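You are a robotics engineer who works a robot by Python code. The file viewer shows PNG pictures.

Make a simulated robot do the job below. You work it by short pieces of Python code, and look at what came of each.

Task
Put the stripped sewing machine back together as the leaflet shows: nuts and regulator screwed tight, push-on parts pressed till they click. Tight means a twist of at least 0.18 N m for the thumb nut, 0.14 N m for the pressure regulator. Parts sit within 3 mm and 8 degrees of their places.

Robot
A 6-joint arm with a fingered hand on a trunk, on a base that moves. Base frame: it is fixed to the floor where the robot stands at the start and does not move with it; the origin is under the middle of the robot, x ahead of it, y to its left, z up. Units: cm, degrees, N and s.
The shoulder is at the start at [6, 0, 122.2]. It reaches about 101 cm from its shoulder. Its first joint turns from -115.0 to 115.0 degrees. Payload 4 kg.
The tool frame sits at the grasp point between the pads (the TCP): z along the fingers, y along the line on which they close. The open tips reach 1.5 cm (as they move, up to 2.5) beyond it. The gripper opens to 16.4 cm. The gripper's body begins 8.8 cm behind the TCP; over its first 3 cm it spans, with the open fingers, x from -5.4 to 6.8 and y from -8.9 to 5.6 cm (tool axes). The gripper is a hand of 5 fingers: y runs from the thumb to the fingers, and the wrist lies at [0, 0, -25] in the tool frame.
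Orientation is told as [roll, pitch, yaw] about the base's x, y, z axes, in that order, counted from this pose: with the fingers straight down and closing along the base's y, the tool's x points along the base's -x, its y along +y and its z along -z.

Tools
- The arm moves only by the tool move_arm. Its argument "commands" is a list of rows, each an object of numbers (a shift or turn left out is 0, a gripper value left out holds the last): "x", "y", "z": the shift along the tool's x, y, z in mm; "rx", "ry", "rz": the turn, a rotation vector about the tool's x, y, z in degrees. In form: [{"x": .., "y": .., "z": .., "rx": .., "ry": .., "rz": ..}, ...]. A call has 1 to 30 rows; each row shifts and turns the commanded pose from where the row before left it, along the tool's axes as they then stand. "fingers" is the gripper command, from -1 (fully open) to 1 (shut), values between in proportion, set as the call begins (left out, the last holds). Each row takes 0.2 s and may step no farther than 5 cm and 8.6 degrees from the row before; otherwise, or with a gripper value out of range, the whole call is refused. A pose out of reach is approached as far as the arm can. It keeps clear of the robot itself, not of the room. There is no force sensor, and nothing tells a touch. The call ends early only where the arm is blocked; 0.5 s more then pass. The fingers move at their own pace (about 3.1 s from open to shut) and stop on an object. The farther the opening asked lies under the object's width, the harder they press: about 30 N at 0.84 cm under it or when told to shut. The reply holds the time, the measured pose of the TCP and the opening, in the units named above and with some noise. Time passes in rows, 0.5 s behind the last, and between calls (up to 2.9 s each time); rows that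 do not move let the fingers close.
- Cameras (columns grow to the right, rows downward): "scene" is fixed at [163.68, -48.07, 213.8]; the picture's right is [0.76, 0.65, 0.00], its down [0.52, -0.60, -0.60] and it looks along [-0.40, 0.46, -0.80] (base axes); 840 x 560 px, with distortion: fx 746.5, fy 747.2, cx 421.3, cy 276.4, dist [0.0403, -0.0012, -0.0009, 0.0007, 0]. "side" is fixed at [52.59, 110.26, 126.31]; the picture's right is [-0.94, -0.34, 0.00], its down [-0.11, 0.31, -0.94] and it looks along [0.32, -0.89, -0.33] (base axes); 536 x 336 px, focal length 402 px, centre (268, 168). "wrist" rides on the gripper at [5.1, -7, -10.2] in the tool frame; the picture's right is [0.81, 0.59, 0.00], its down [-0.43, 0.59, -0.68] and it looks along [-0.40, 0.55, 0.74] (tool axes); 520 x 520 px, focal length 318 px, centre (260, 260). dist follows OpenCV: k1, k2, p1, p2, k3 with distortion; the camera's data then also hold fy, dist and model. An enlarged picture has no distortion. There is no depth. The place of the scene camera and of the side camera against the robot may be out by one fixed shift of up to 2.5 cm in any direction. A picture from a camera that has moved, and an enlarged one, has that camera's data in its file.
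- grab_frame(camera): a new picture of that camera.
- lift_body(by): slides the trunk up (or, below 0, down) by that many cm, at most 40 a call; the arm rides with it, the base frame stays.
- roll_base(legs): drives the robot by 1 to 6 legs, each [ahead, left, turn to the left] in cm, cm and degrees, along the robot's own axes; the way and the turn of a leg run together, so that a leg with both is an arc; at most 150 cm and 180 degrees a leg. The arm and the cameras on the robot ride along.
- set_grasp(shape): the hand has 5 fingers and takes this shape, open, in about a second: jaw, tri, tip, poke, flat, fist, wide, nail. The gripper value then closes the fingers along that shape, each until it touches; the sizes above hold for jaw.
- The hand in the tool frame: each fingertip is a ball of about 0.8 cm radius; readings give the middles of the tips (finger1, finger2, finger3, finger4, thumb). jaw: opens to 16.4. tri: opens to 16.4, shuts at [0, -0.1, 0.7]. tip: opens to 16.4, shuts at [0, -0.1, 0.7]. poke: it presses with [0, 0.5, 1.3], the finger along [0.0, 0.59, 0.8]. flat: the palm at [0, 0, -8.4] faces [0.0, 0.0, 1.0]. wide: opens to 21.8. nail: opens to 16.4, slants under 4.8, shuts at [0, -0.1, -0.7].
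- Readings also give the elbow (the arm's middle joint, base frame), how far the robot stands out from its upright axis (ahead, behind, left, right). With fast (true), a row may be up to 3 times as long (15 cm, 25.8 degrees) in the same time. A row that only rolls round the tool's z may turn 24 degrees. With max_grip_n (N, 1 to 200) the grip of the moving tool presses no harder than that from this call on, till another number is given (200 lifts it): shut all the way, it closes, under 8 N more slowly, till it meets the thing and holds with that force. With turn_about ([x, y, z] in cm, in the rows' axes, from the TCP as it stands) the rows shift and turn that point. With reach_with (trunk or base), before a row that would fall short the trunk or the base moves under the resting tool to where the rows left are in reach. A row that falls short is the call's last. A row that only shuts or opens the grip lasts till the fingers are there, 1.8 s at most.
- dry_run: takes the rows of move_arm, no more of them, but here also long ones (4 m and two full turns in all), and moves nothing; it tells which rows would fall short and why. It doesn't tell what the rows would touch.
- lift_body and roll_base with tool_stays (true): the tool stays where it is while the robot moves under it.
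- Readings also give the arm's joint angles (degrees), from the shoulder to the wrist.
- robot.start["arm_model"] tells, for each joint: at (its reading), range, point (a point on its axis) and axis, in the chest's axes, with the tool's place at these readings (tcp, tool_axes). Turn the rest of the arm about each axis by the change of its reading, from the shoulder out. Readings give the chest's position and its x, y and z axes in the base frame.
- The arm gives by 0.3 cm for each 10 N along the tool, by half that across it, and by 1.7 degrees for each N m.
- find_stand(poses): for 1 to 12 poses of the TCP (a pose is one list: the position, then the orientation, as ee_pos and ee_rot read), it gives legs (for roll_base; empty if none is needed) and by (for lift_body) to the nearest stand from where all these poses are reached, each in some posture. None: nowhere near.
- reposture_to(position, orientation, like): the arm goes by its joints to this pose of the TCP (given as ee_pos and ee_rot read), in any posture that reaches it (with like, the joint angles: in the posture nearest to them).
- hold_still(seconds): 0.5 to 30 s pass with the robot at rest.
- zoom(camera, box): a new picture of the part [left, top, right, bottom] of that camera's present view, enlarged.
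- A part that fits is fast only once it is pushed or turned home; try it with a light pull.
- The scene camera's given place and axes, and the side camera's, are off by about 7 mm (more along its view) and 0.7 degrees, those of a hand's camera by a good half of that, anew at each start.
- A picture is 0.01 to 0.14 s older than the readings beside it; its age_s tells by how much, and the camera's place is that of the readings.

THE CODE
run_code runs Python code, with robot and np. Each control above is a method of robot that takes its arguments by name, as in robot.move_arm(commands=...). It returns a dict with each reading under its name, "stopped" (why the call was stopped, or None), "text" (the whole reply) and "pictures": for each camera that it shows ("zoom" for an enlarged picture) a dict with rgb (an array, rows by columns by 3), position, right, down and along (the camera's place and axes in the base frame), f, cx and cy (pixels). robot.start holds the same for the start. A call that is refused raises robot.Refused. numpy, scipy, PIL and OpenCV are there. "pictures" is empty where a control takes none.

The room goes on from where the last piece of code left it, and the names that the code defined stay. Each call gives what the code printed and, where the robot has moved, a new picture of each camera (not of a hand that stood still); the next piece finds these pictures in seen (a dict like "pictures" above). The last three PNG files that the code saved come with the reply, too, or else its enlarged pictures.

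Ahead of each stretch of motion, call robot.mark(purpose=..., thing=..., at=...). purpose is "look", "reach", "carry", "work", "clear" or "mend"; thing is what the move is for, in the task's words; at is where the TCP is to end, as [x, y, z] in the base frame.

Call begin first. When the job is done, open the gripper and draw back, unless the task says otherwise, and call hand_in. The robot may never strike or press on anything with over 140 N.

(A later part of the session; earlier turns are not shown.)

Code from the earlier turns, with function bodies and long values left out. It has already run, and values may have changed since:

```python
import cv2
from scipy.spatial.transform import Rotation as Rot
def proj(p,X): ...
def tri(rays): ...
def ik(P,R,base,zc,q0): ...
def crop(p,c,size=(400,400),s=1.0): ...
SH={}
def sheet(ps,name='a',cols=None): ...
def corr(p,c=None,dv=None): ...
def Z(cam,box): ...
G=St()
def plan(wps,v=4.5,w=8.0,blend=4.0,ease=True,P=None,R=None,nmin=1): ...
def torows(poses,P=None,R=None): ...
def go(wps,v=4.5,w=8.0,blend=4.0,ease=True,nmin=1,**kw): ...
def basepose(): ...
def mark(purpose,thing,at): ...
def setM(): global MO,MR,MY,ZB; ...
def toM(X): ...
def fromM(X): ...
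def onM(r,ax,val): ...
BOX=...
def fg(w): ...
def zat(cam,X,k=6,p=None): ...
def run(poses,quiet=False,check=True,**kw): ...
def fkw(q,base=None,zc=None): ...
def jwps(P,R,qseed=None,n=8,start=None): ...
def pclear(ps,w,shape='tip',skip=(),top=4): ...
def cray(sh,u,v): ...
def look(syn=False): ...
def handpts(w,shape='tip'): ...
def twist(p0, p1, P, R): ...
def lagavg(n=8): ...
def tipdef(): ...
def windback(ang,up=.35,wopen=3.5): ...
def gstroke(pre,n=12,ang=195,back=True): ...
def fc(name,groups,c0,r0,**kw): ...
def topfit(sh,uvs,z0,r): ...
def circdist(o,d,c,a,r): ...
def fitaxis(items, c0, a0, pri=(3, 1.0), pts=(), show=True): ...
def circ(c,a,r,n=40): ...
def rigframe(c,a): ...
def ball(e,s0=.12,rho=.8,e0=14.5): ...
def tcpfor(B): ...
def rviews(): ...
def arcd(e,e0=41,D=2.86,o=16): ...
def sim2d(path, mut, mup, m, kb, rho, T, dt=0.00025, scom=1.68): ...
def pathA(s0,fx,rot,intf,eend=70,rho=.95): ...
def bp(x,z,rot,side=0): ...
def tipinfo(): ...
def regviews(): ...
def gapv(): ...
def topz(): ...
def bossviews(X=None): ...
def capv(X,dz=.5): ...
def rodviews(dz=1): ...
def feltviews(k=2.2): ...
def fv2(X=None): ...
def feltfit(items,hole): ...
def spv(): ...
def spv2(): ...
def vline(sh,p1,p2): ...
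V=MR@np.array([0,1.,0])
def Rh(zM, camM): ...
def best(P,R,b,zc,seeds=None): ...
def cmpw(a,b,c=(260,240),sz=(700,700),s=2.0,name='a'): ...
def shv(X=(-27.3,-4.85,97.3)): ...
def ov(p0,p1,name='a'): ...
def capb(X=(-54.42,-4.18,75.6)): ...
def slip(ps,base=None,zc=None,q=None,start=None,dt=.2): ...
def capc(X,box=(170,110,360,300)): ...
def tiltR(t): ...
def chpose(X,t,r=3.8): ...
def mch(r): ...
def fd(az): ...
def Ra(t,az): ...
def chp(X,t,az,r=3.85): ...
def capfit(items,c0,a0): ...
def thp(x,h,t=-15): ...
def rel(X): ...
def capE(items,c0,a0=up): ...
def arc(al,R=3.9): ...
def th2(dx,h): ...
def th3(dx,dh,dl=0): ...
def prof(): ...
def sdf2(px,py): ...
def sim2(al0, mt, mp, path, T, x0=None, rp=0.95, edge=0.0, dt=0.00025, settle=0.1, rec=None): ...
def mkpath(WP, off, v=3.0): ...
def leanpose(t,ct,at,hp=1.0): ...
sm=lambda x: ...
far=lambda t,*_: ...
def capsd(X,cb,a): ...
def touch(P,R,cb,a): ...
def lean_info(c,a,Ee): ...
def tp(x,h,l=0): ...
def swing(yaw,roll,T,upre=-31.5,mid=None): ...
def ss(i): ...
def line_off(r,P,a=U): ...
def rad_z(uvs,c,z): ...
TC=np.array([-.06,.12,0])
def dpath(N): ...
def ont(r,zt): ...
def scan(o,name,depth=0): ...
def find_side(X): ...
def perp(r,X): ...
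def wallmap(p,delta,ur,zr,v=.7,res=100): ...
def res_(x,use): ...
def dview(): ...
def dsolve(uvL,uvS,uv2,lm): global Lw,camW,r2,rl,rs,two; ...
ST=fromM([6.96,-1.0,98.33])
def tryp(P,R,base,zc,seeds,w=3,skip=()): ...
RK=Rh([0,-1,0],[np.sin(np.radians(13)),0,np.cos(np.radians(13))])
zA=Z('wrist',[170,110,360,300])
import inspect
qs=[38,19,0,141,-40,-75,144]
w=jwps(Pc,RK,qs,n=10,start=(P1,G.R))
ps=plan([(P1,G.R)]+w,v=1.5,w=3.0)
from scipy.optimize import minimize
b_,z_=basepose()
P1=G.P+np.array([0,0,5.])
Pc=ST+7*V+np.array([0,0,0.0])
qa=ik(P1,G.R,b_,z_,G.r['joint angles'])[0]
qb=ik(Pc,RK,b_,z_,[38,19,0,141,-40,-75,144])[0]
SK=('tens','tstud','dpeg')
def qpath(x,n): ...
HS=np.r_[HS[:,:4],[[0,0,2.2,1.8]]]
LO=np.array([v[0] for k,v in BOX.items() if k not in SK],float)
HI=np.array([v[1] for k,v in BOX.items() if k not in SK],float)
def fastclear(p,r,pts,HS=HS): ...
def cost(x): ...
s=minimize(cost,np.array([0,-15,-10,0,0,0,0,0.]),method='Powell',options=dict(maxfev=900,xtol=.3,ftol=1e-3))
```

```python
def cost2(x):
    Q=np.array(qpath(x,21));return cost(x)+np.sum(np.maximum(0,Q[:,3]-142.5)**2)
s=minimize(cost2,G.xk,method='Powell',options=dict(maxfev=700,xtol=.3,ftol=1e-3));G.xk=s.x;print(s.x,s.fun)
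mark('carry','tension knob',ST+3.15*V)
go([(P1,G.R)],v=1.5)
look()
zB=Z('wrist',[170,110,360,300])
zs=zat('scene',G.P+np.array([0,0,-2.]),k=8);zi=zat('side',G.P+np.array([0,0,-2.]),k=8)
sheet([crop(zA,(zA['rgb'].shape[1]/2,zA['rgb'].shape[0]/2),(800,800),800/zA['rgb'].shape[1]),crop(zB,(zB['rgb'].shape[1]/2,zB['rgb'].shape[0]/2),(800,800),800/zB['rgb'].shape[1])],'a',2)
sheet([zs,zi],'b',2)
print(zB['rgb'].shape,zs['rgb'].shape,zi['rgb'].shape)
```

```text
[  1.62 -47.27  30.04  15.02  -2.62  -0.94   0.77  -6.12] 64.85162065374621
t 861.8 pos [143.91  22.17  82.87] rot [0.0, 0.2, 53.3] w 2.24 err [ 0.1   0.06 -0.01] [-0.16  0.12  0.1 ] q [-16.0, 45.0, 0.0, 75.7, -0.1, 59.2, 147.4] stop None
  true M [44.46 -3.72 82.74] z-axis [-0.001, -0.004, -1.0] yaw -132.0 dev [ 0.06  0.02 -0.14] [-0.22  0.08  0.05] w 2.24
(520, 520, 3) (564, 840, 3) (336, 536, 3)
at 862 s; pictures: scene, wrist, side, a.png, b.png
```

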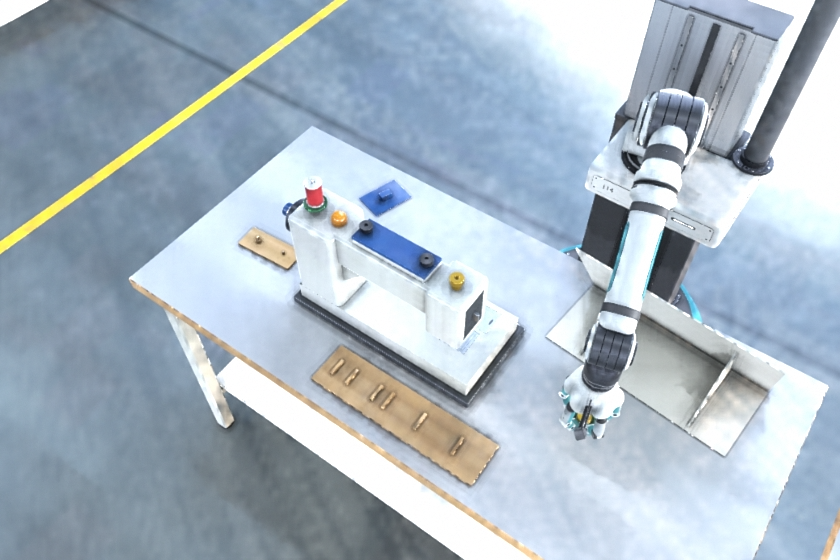

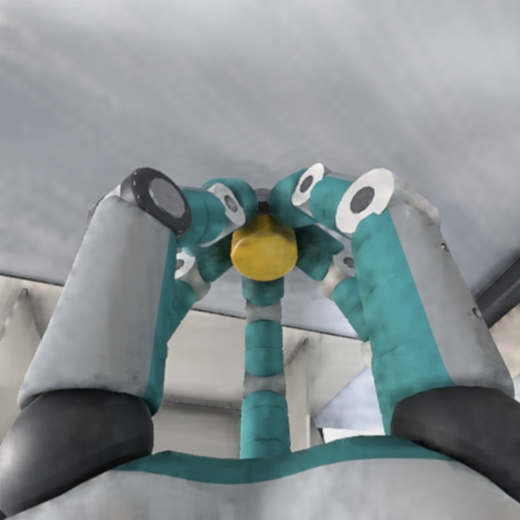

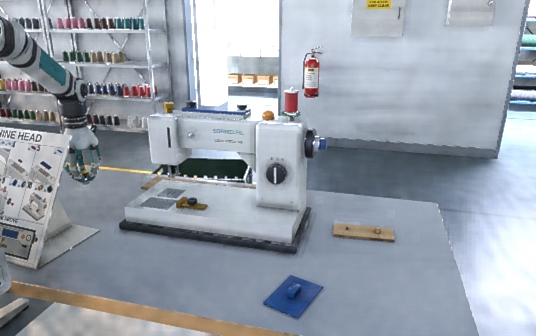

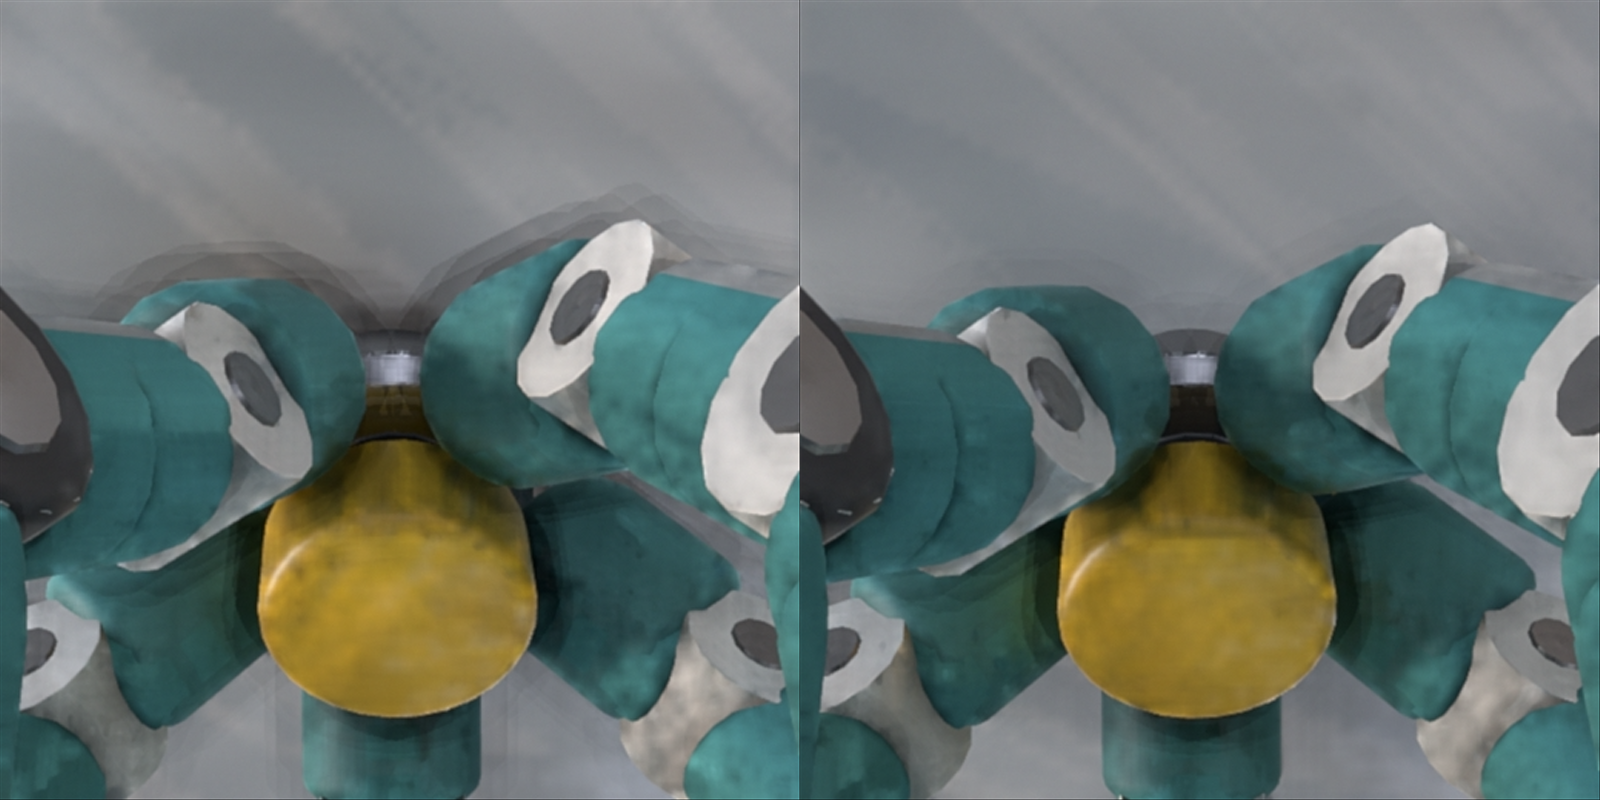

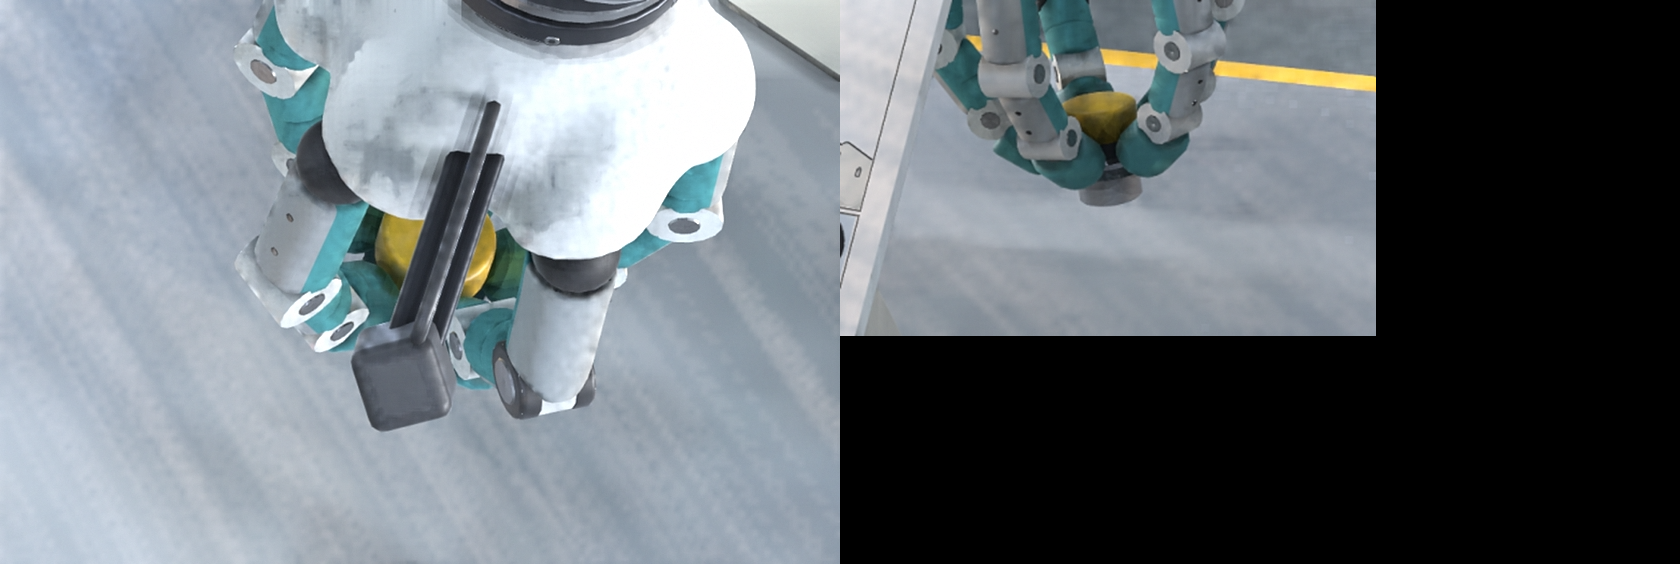

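```python
qa=ik(G.P,G.R,b_,z_,G.r['joint angles'])[0]
def qeased(x,n):
    A=np.zeros(7);B=np.zeros(7);A[[0,1,3,5]]=x[:4];B[[0,1,3,5]]=x[4:8]
    st=np.ones(n);st[:3]=[.35,.65,.9];st[-4:]=[.9,.7,.5,.25];ts=np.cumsum(st)/st.sum()
    return [qa+(qb-qa)*t+A*np.sin(np.pi*t)+B*np.sin(2*np.pi*t) for t in ts]
Q=qeased(G.xk,44);ps=[fkw(q)[:2] for q in Q];ps[-1]=(Pc,RK)
print(min(fastclear(*fkw(q)) for q in Q),np.array(Q).max(0),slip(ps)*.019)
print(max(np.linalg.norm(a[0]-b[0]) for a,b in zip(ps,ps[1:])),max(np.degrees(Rot.from_matrix(a[1].T@b[1]).magnitude()) for a,b in zip(ps,ps[1:])))
pclear(ps,2.2,'jaw',skip=SK)
d=robot.dry_run(commands=torows(ps[:30]));print(d['text'][:600])
```

```text
2.9088392163252283 [ 35.79  43.89   0.   142.79  -0.35  58.61 147.24] [ 0.27 -0.07  0.15]
2.661715684773124 3.4465713882040387
44 rows, ikerr 0.00 q end [ 36.  21.   0. 138. -38. -73. 144.] min [-16. -15.   0.  76. -38. -73. 144.] max [ 36.  44.   0. 143.  -0.  59. 147.] [(3.15, 'leaflet', 'f4', 16), (3.22, 'leaflet', 'f3', 12), (3.5, 'head', 'f1', 15), (3.91, 'head', 'f2', 14)]
every row is in reach
fingertips at the last pose, as now bent (base frame): [[105.9, 31.8, 102.5], [104.7, 32.8, 100.9], [106.1, 33.5, 99.3], [108.1, 32.8, 99.9], [108.0, 31.8, 101.7]]
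at 862 s; pictures: scene, wrist, side
```

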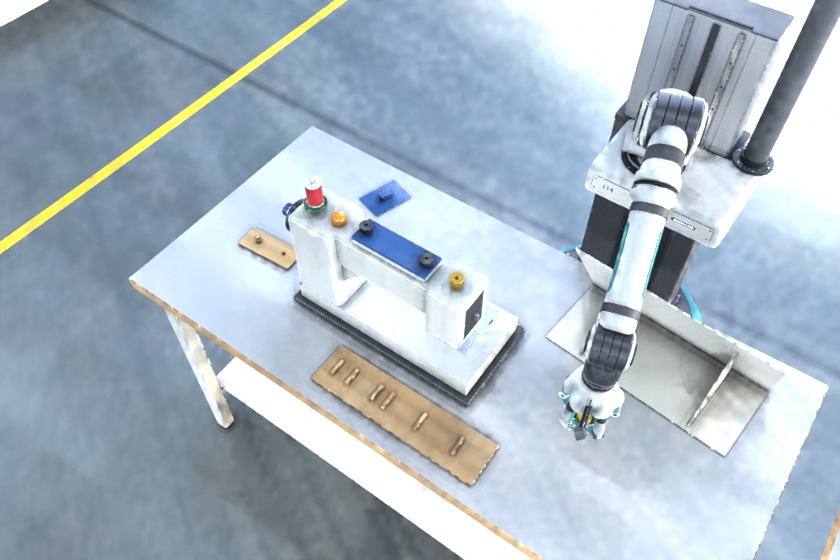

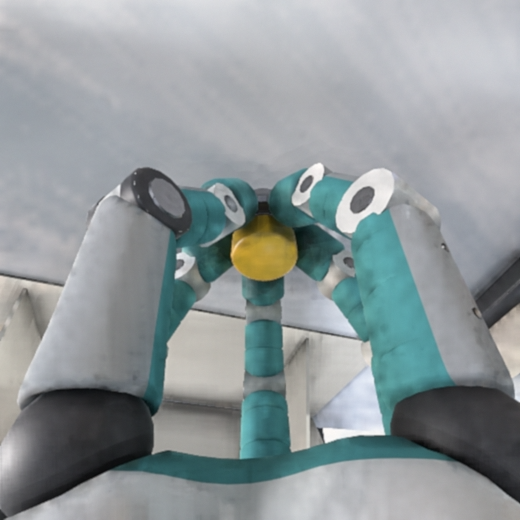

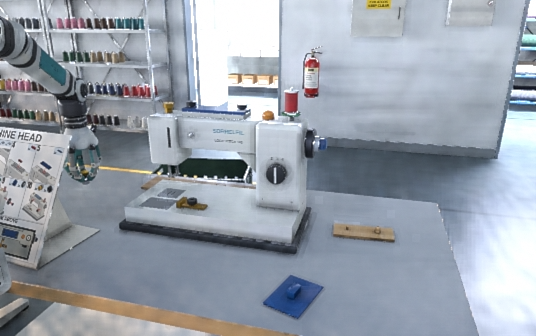

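```python
run(ps[:30],quiet=True);print(G.r['joint angles'])
run(ps[30:])
look()
zC=Z('wrist',[170,110,360,300])
zi=zat('side',ST+2*V,k=8);zs=zat('scene',ST+4*V,k=8)
sheet([crop(zB,(260,260),(800,800),800/520),crop(zC,(260,260),(800,800),800/520)],'a',2)
sheet([crop(zi,(268,168),(940,700),2.0),crop(zs,(420,282),(940,700),1.1)],'b',2)
```

```text
[23.9, -9.5, 0.0, 143.0, -25.0, -15.2, 143.1]
t 872.9 pos [105.41  28.67  98.44] rot [-90.0, 49.2, 5.2] w 2.25 err [-0.23  0.25  0.11] [-0.01  0.12 -0.  ] q [35.9, 20.5, 0.0, 138.3, -38.4, -73.2, 143.7] stop None
  true M [ 6.87  6.08 98.41] z-axis [-0.001, -1.0, 0.002] yaw 179.8 dev [-0.09  0.08  0.08] [-0.1   0.15 -0.07] w 2.25
at 873 s; pictures: scene, wrist, side, a.png, b.png
```

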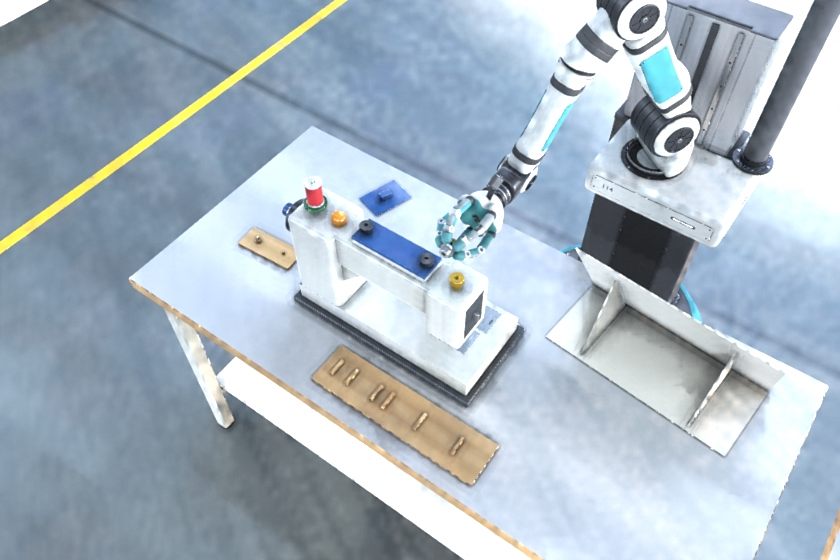

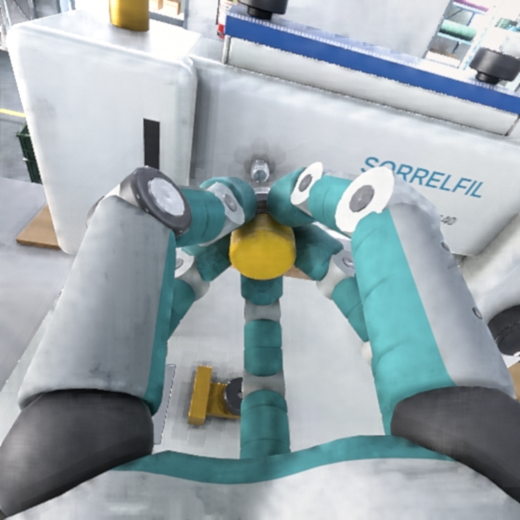

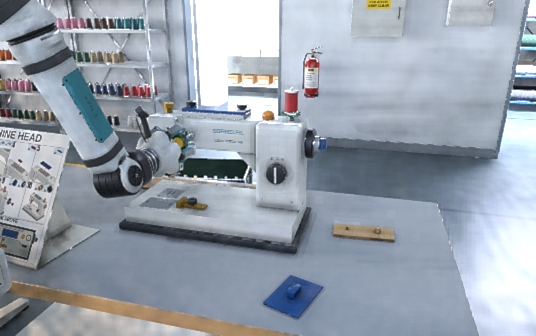

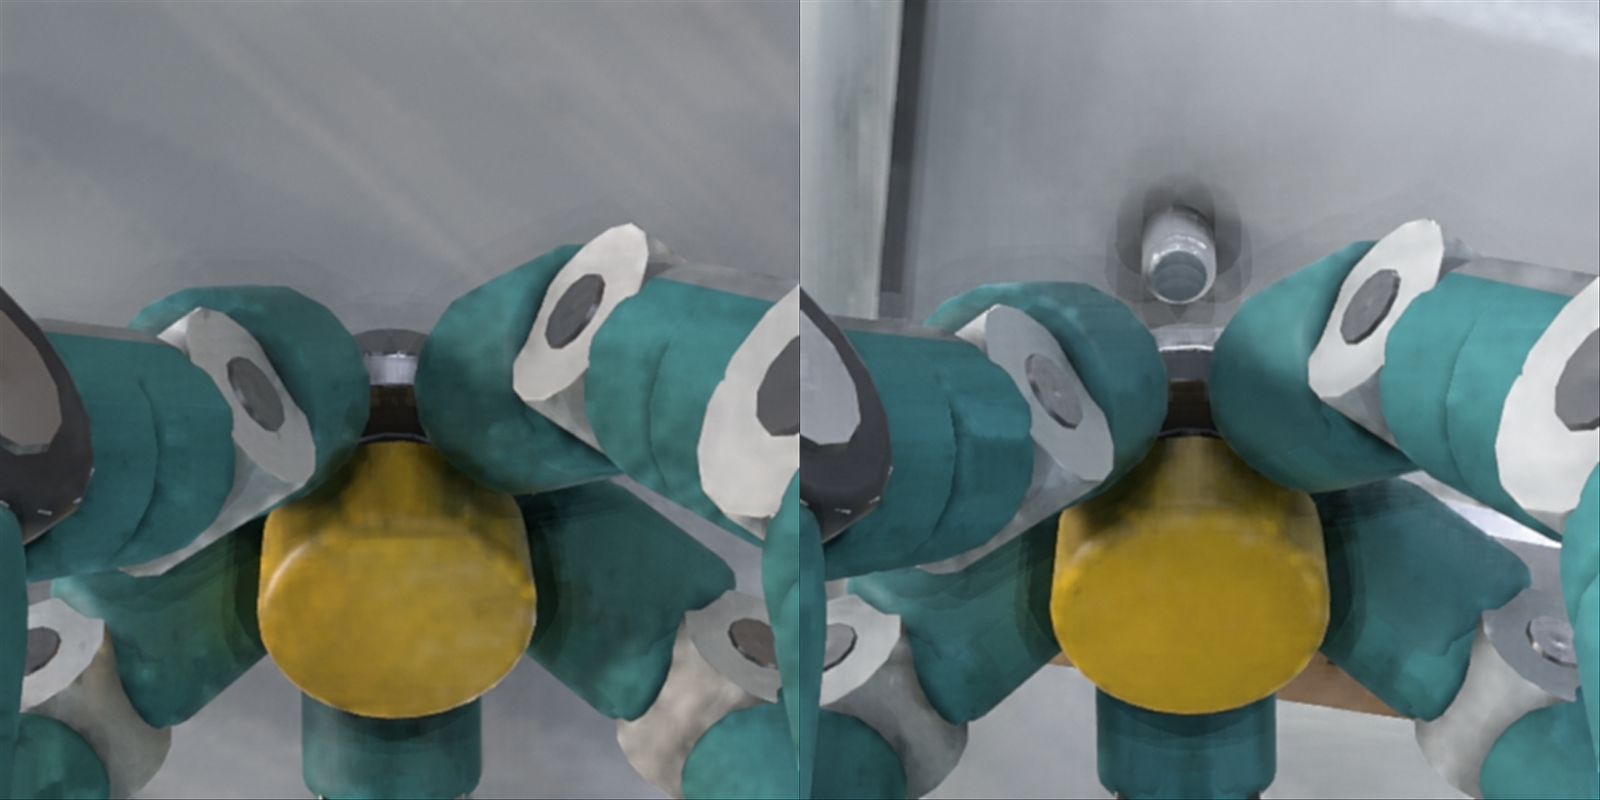

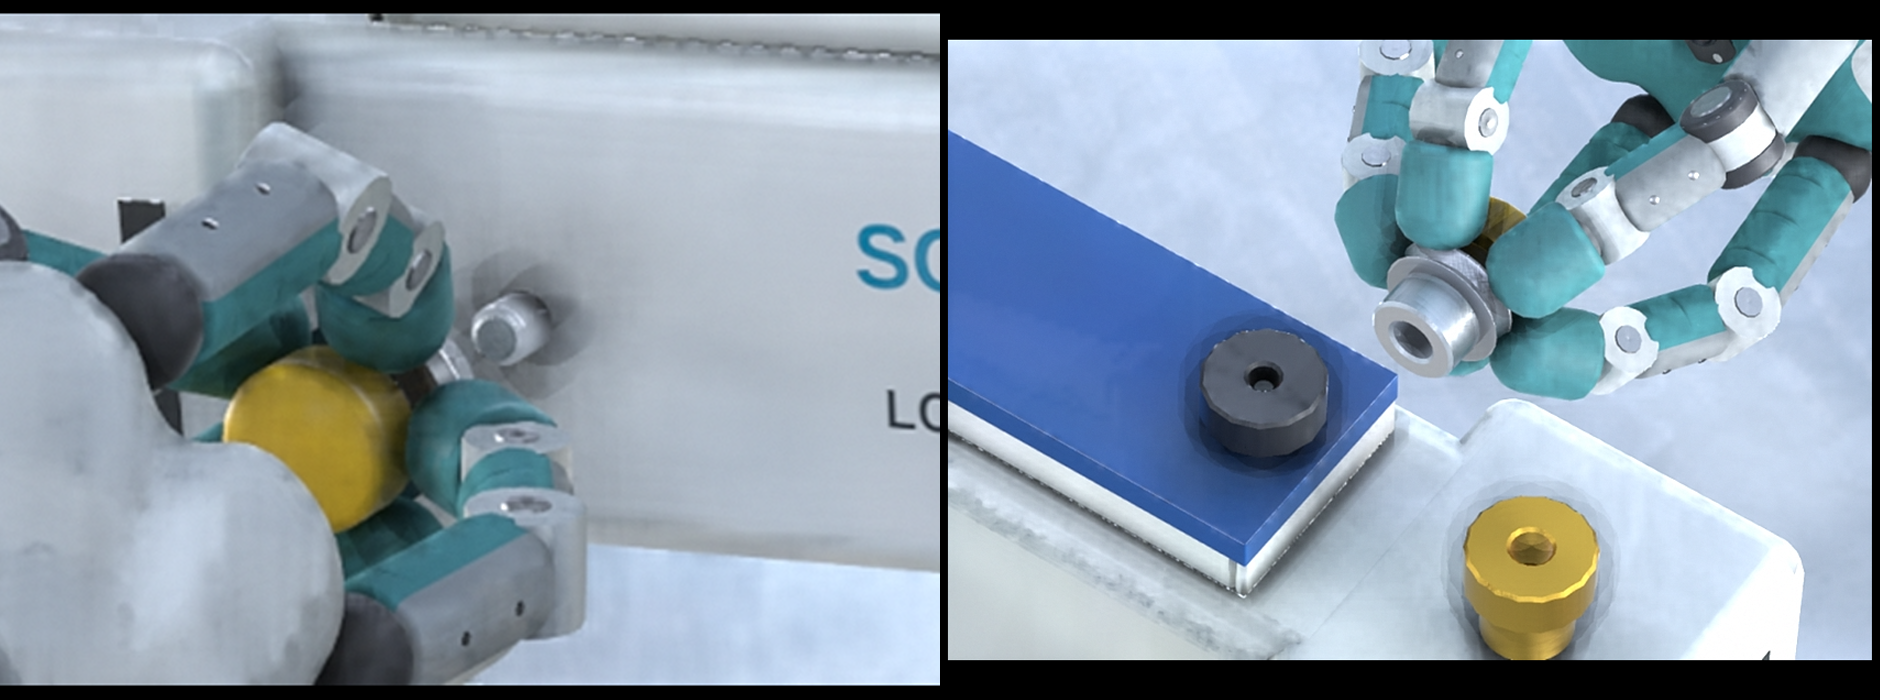

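```python
Kb=G.aP-3.15*V
zw1=zat('wrist',ST+1.3*V,k=8);zw2=zat('wrist',G.aP+.5*V,k=6)
zi=zat('side',ST+4*V,k=12);zs=zat('scene',Kb+V,k=16)
sheet([crop(zw1,(260,260),(900,900),900/520),crop(zw2,(260,260),(900,900),900/520)],'a',2)
sheet([crop(zi,(268,168),(1500,940),2.8)],'b',1)
sheet([crop(zs,(420,282),(1100,800),1.4)],'c',1)
```

```text
at 873 s; pictures: a.png, b.png, c.png
```

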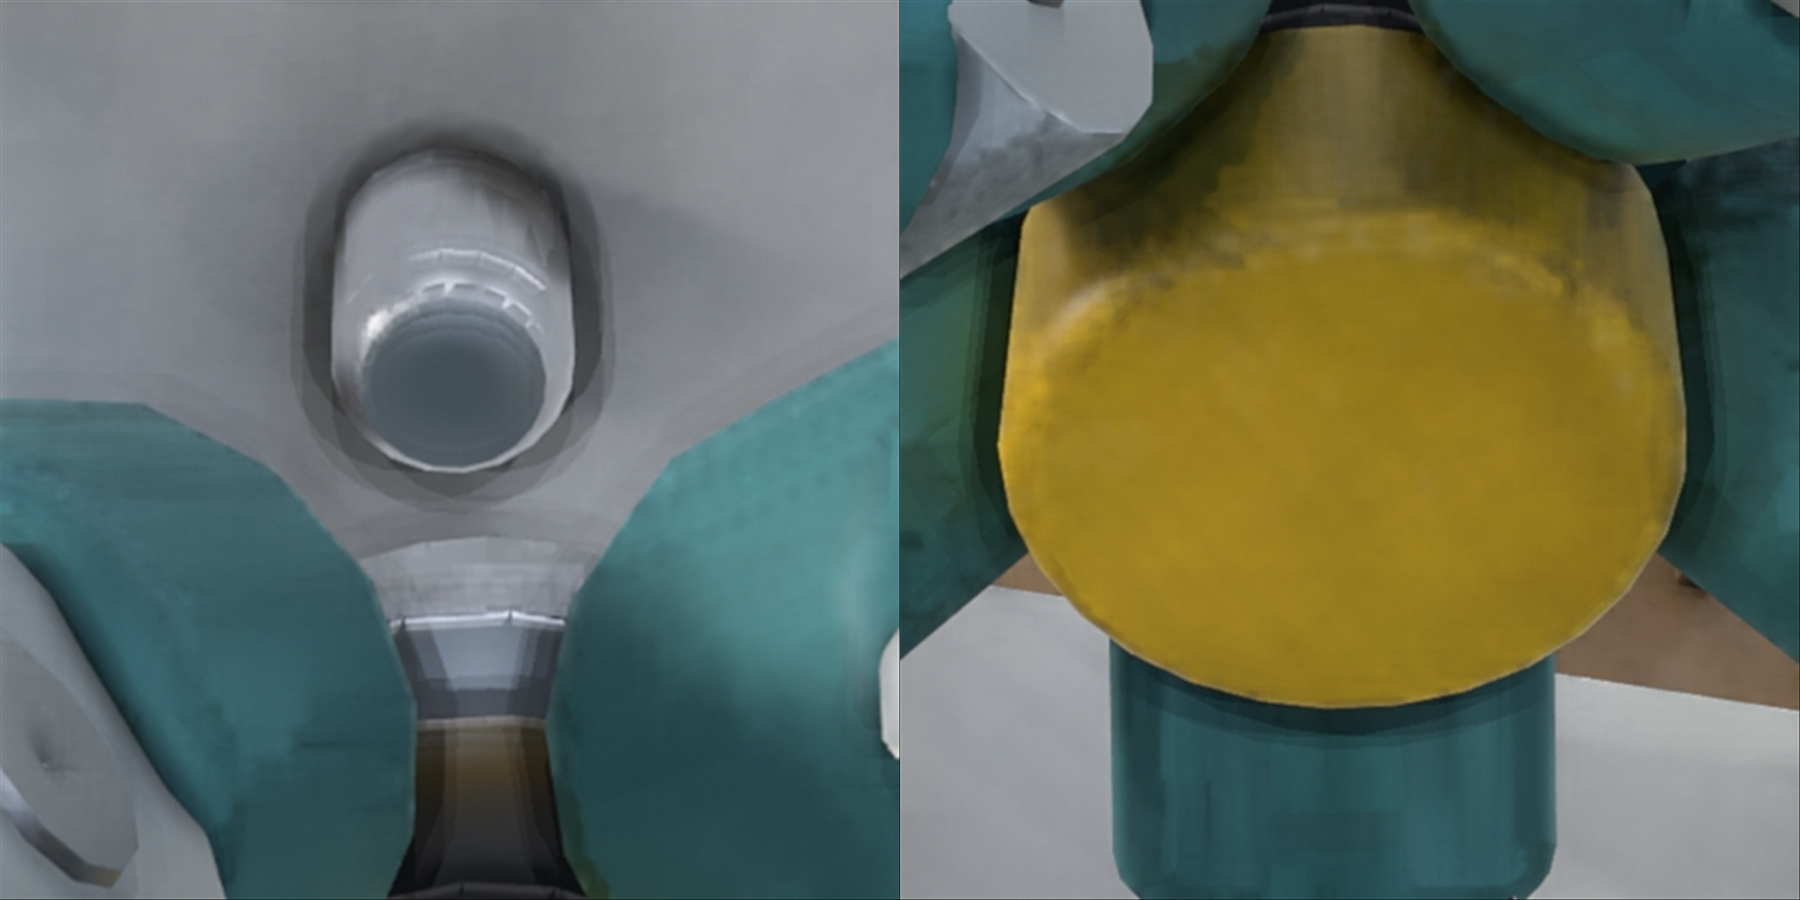

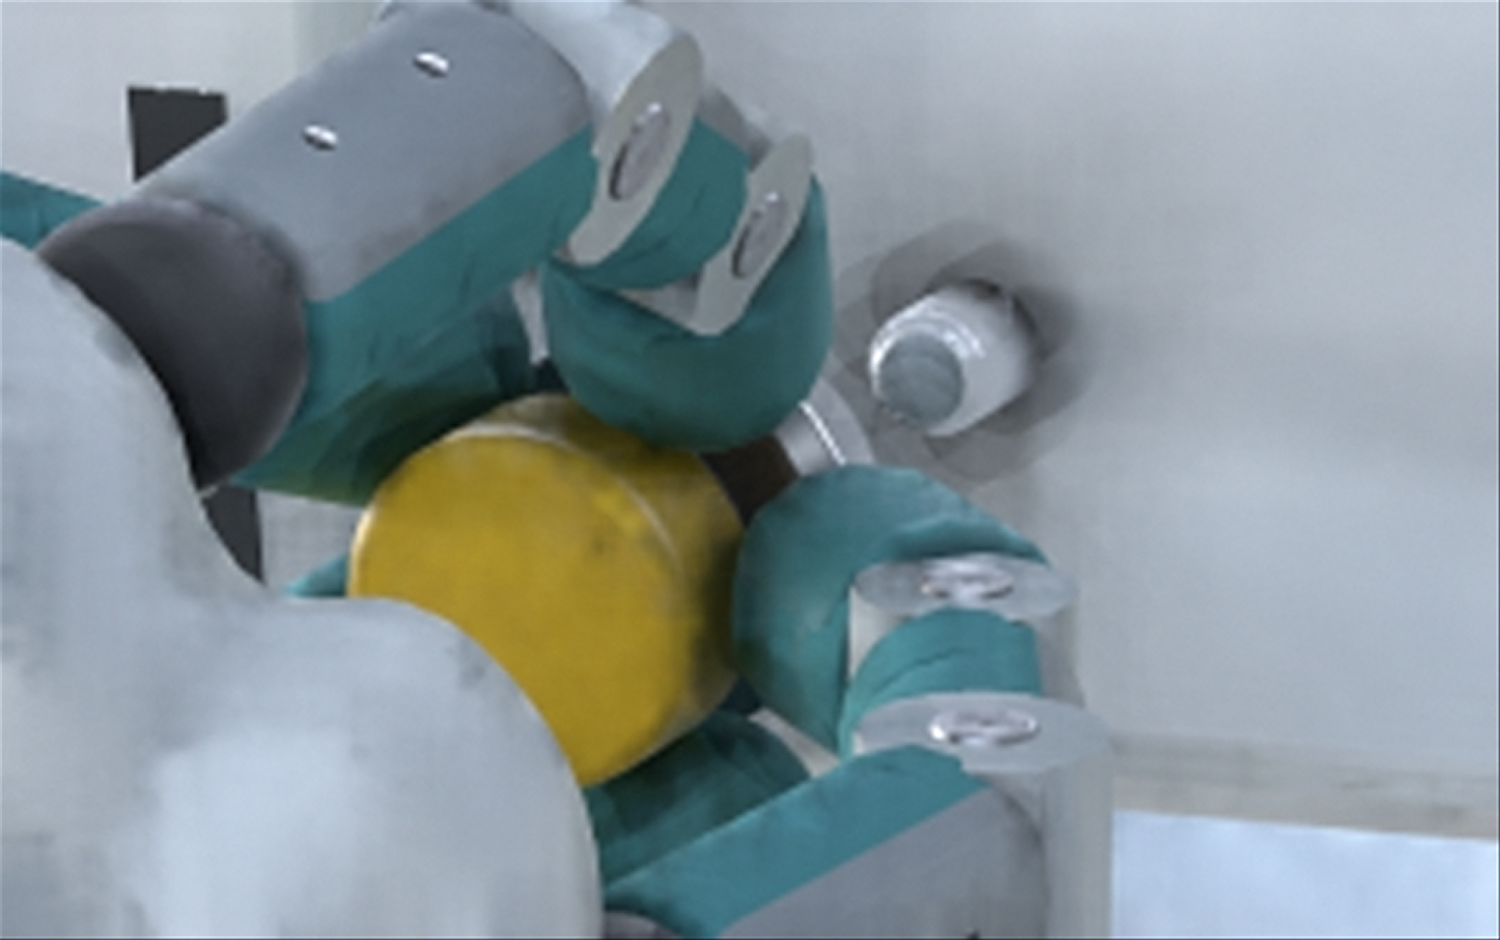

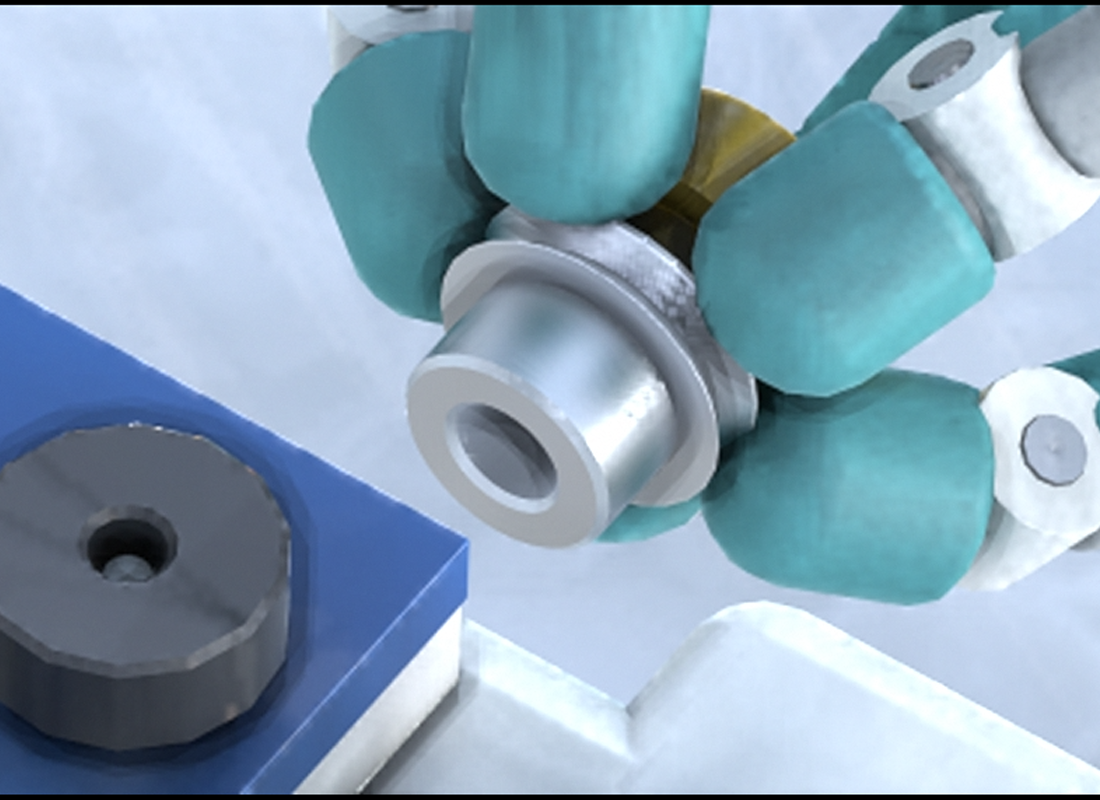

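```python
wr=[('a',[(1000,445),(1686,440),(1345,708),(1110,638),(1583,635),(1030,555),(1660,552)],3.67,1.345),('a',[(490,537),(400,547),(575,548)],1.29,1.53),('a',[(480,614),(400,620),(555,620)],1.77,1.46)]
sd=[('b',[(350,580),(358,520),(400,465),(450,435),(582,787)],3.67,1.345),('b',[(830,445),(805,403)],1.77,1.46),('b',[(868,450),(850,410)],1.29,1.53)]
sc=[('c',[(405,400),(412,375),(607,515),(560,547),(470,525),(420,465)],0.05,1.1),('c',[(441,300),(460,258),(500,240),(620,285),(700,385),(718,440),(680,503)],1.29,1.53)]
for nm,it in [('wrist',wr),('side',sd),('scene',sc),('all',wr+sd+sc)]:
    print(nm);c,a=fitaxis(it,Kb,V,pri=(.5,.2))
rw=cray('a',453,390);rs=cray('b',920,378)
print('stud tip tri',toM(tri([rw,rs])[0]) if isinstance(tri([rw,rs]),tuple) else toM(tri([rw,rs])))
for v in (.1,.2,.3,.4): print(v,onM(rw,1,v),onM(rs,1,v))
print('base',onM(cray('a',452,250),1,-1))
print('TCP',toM(G.aP), 'cam',toM(G.w['position']))
```

```text
wrist
  axis c [ 7.27  3.9  98.79] dir [-0.048, 0.981, 0.187] azim 92.8 elev 10.8 res 0.130
side
  axis c [ 5.63  5.44 99.6 ] dir [-0.006, 0.989, -0.148] azim 90.3 elev -8.5 res 0.075
scene
  axis c [ 6.66  3.43 97.84] dir [0.009, 1.0, 0.012] azim 89.5 elev 0.7 res 0.098
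all
  axis c [ 7.01  2.89 98.64] dir [-0.029, 0.999, -0.033] azim 91.7 elev -1.9 res 0.264
stud tip tri [ 6.98 -0.06 98.32]
0.1 [ 6.98  0.1  98.49] [ 6.95  0.1  98.3 ]
0.2 [ 7.    0.2  98.54] [ 6.9   0.2  98.32]
0.3 [ 7.01  0.3  98.59] [ 6.85  0.3  98.35]
0.4 [ 7.02  0.4  98.64] [ 6.8   0.4  98.38]
base [ 6.99 -1.   98.55]
TCP [ 6.87  6.08 98.41] cam [  8.86  16.29 106.82]
at 873 s; pictures: none, as the robot has not moved
```

```python
Kb=G.aP+G.aR@(TC+np.array([0,0,3.15]));ka=-G.aR[:,2]
prof=[(0,1.1),(1.29,1.53),(1.77,1.46),(2.65,1.36),(3.68,1.33)]
def ovk(sh,c,a,prof=prof,name=None):
    ps,cols,w,h=SH[sh];out=[]
    for p in ps:
        q=dict(p);im=p['rgb'].copy();pc=p if p.get('corr') else corr(p)
        for s,r in prof:
            for X in circ(c+s*a,a,r,60):
                u,v=proj(pc,X)
                if abs(u)<1e4 and abs(v)<1e4: cv2.circle(im,(int(u),int(v)),2,(255,0,0),-1)
        q['rgb']=im;out.append(q)
    sheet(out,name or sh+'o',cols)
for s in 'abc': ovk(s,Kb,ka)
```

```text
at 873 s; pictures: ao.png, bo.png, co.png
```

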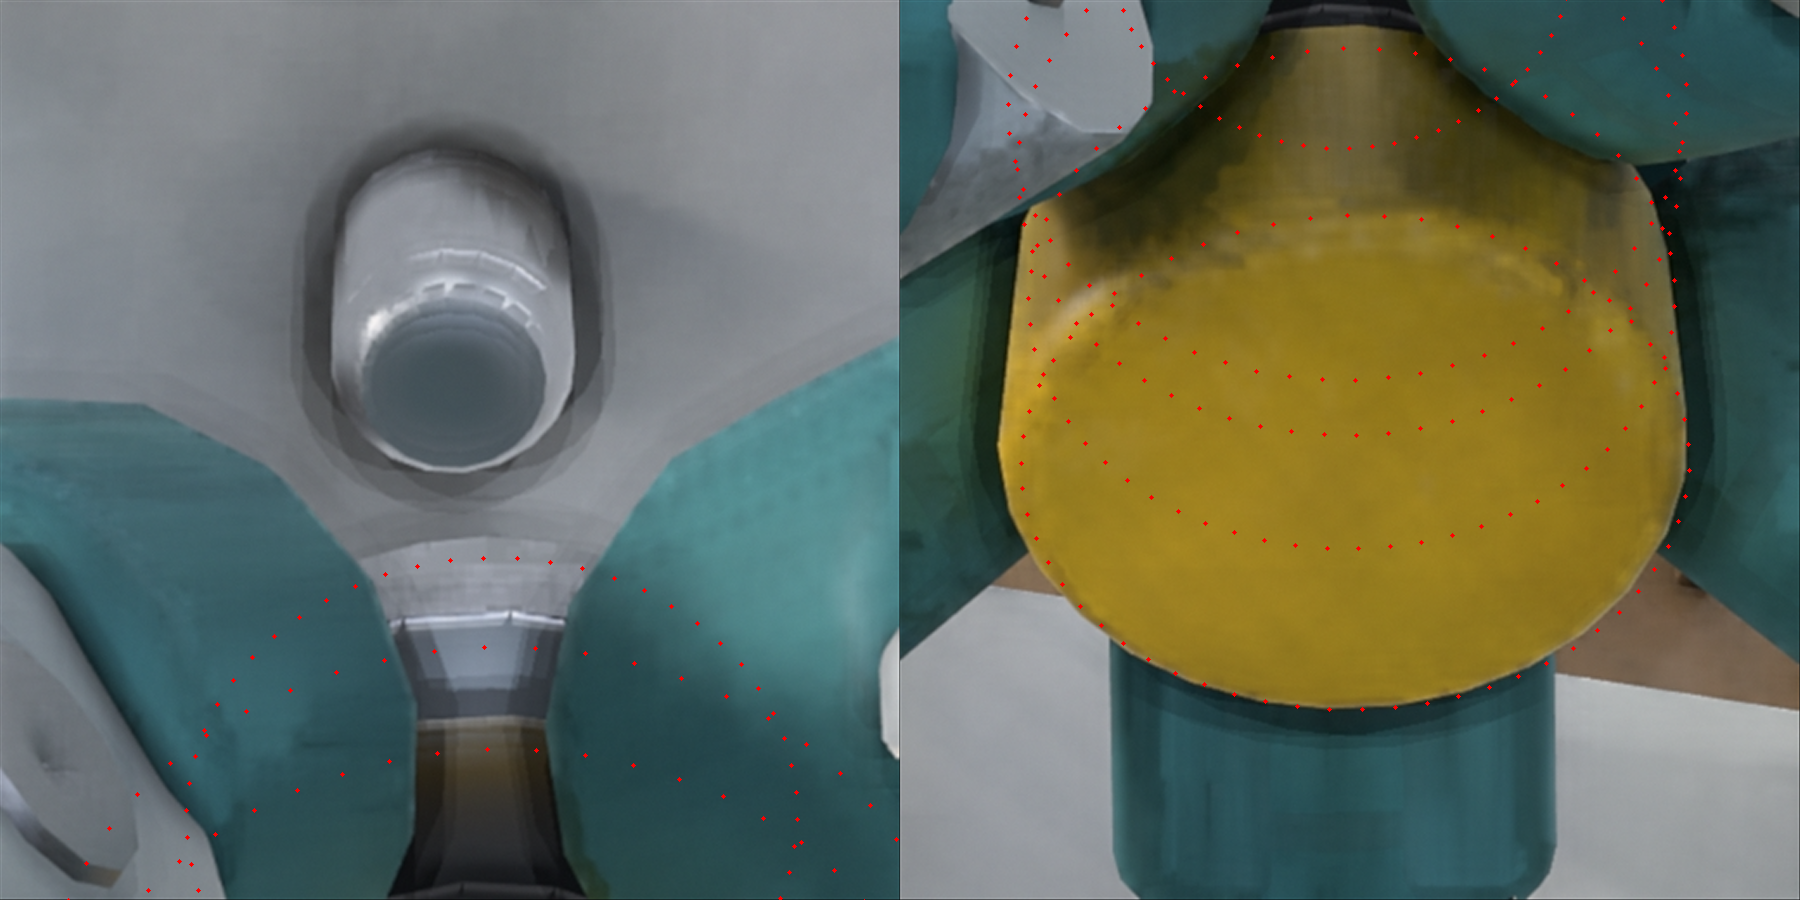

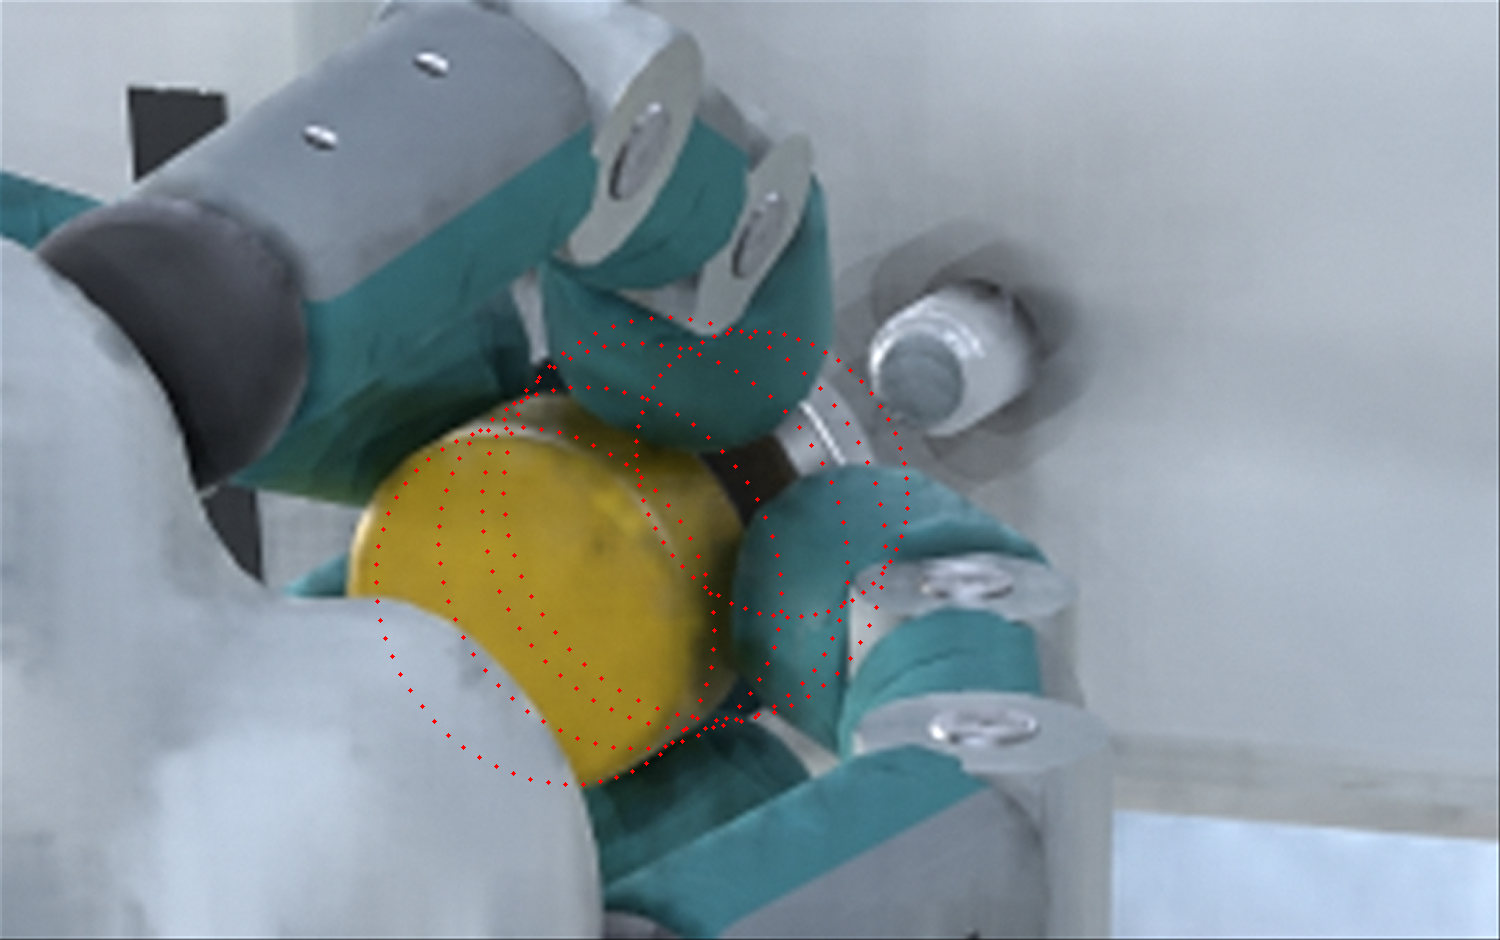

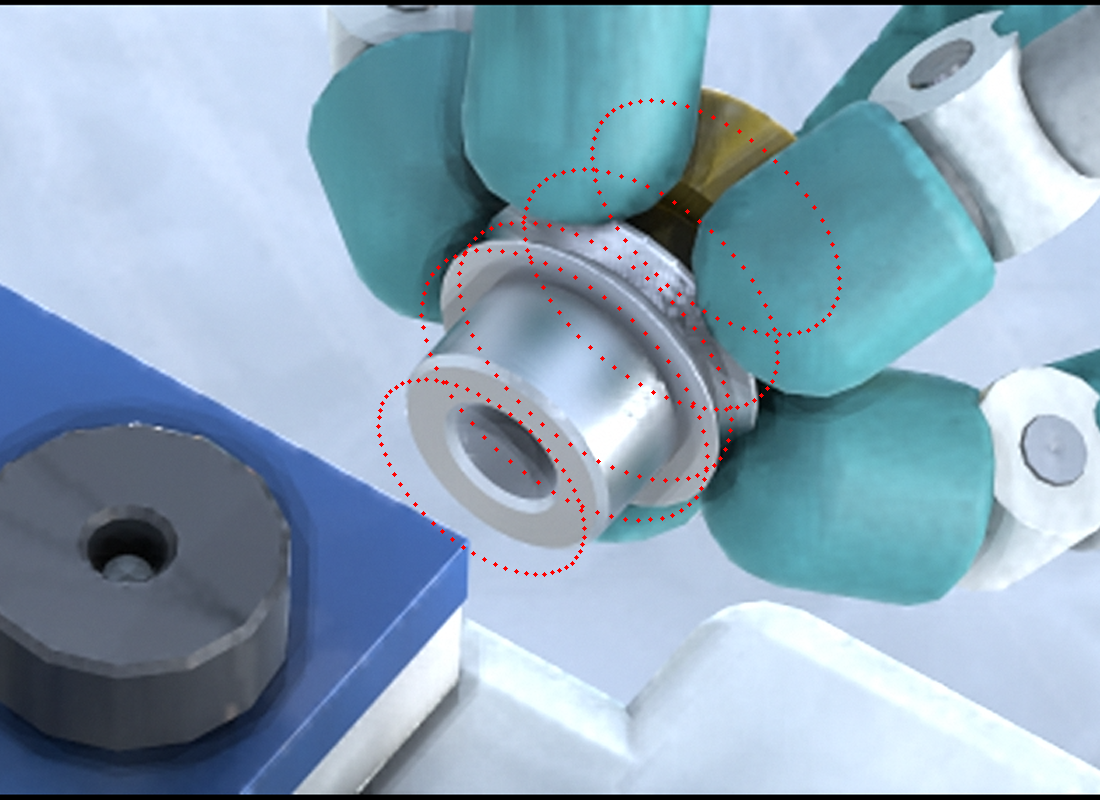

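```python
wr=[('a',[(1000,445),(1686,440),(1345,708),(1110,638),(1583,635),(1030,555),(1660,552)],3.67,1.36),('a',[(490,537),(400,547),(575,548)],0.05,1.1),('a',[(480,612),(400,619),(555,618)],1.29,1.53),('a',[(480,717),(420,720),(545,721)],1.77,1.46),('a',[(1345,26),(1265,32),(1420,33)],2.65,1.36)]
sd=[('b',[(350,580),(358,520),(400,465),(450,435),(582,787)],3.67,1.36),('b',[(830,440),(808,403)],1.29,1.53),('b',[(872,450),(850,405)],.05,1.1),('b',[(790,458),(777,437)],1.77,1.46),('b',[(560,393),(735,515),(720,490)],2.65,1.36)]
sc=[('c',[(405,400),(412,375),(607,515),(560,547),(470,525),(420,465)],0.05,1.1),('c',[(441,300),(460,258),(500,240),(620,285),(700,385),(718,440),(680,503)],1.25,1.53),('c',[(705,88),(750,103),(793,135)],3.67,1.36)]
res={}
for nm,it in [('wrist',wr),('side',sd),('scene',sc),('all',wr+sd+sc)]:
    print(nm);c,a=fitaxis(it,Kb,V,pri=(.25,.1));res[nm]=(c,a);print('    tool',(c-G.aP)@G.aR)
for s,nm in zip('abc',['wrist','side','scene']): ovk(s,*res[nm])
```

```text
wrist
  axis c [ 6.88  3.07 98.47] dir [0.011, 1.0, 0.002] azim 89.4 elev 0.1 res 0.022
    tool [ 0.04 -0.04  3.01]
side
  axis c [ 7.03  2.89 98.26] dir [0.006, 1.0, -0.013] azim 89.7 elev -0.8 res 0.022
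    tool [-0.22 -0.02  3.19]
scene
  axis c [ 6.9   3.08 98.39] dir [0.016, 0.999, 0.028] azim 89.1 elev 1.6 res 0.076
    tool [-0.04 -0.01  3.  ]
all
  axis c [ 6.95  3.06 98.45] dir [-0.003, 1.0, -0.009] azim 90.2 elev -0.5 res 0.152
    tool [-0.02 -0.08  3.02]
at 873 s; pictures: ao.png, bo.png, co.png
```

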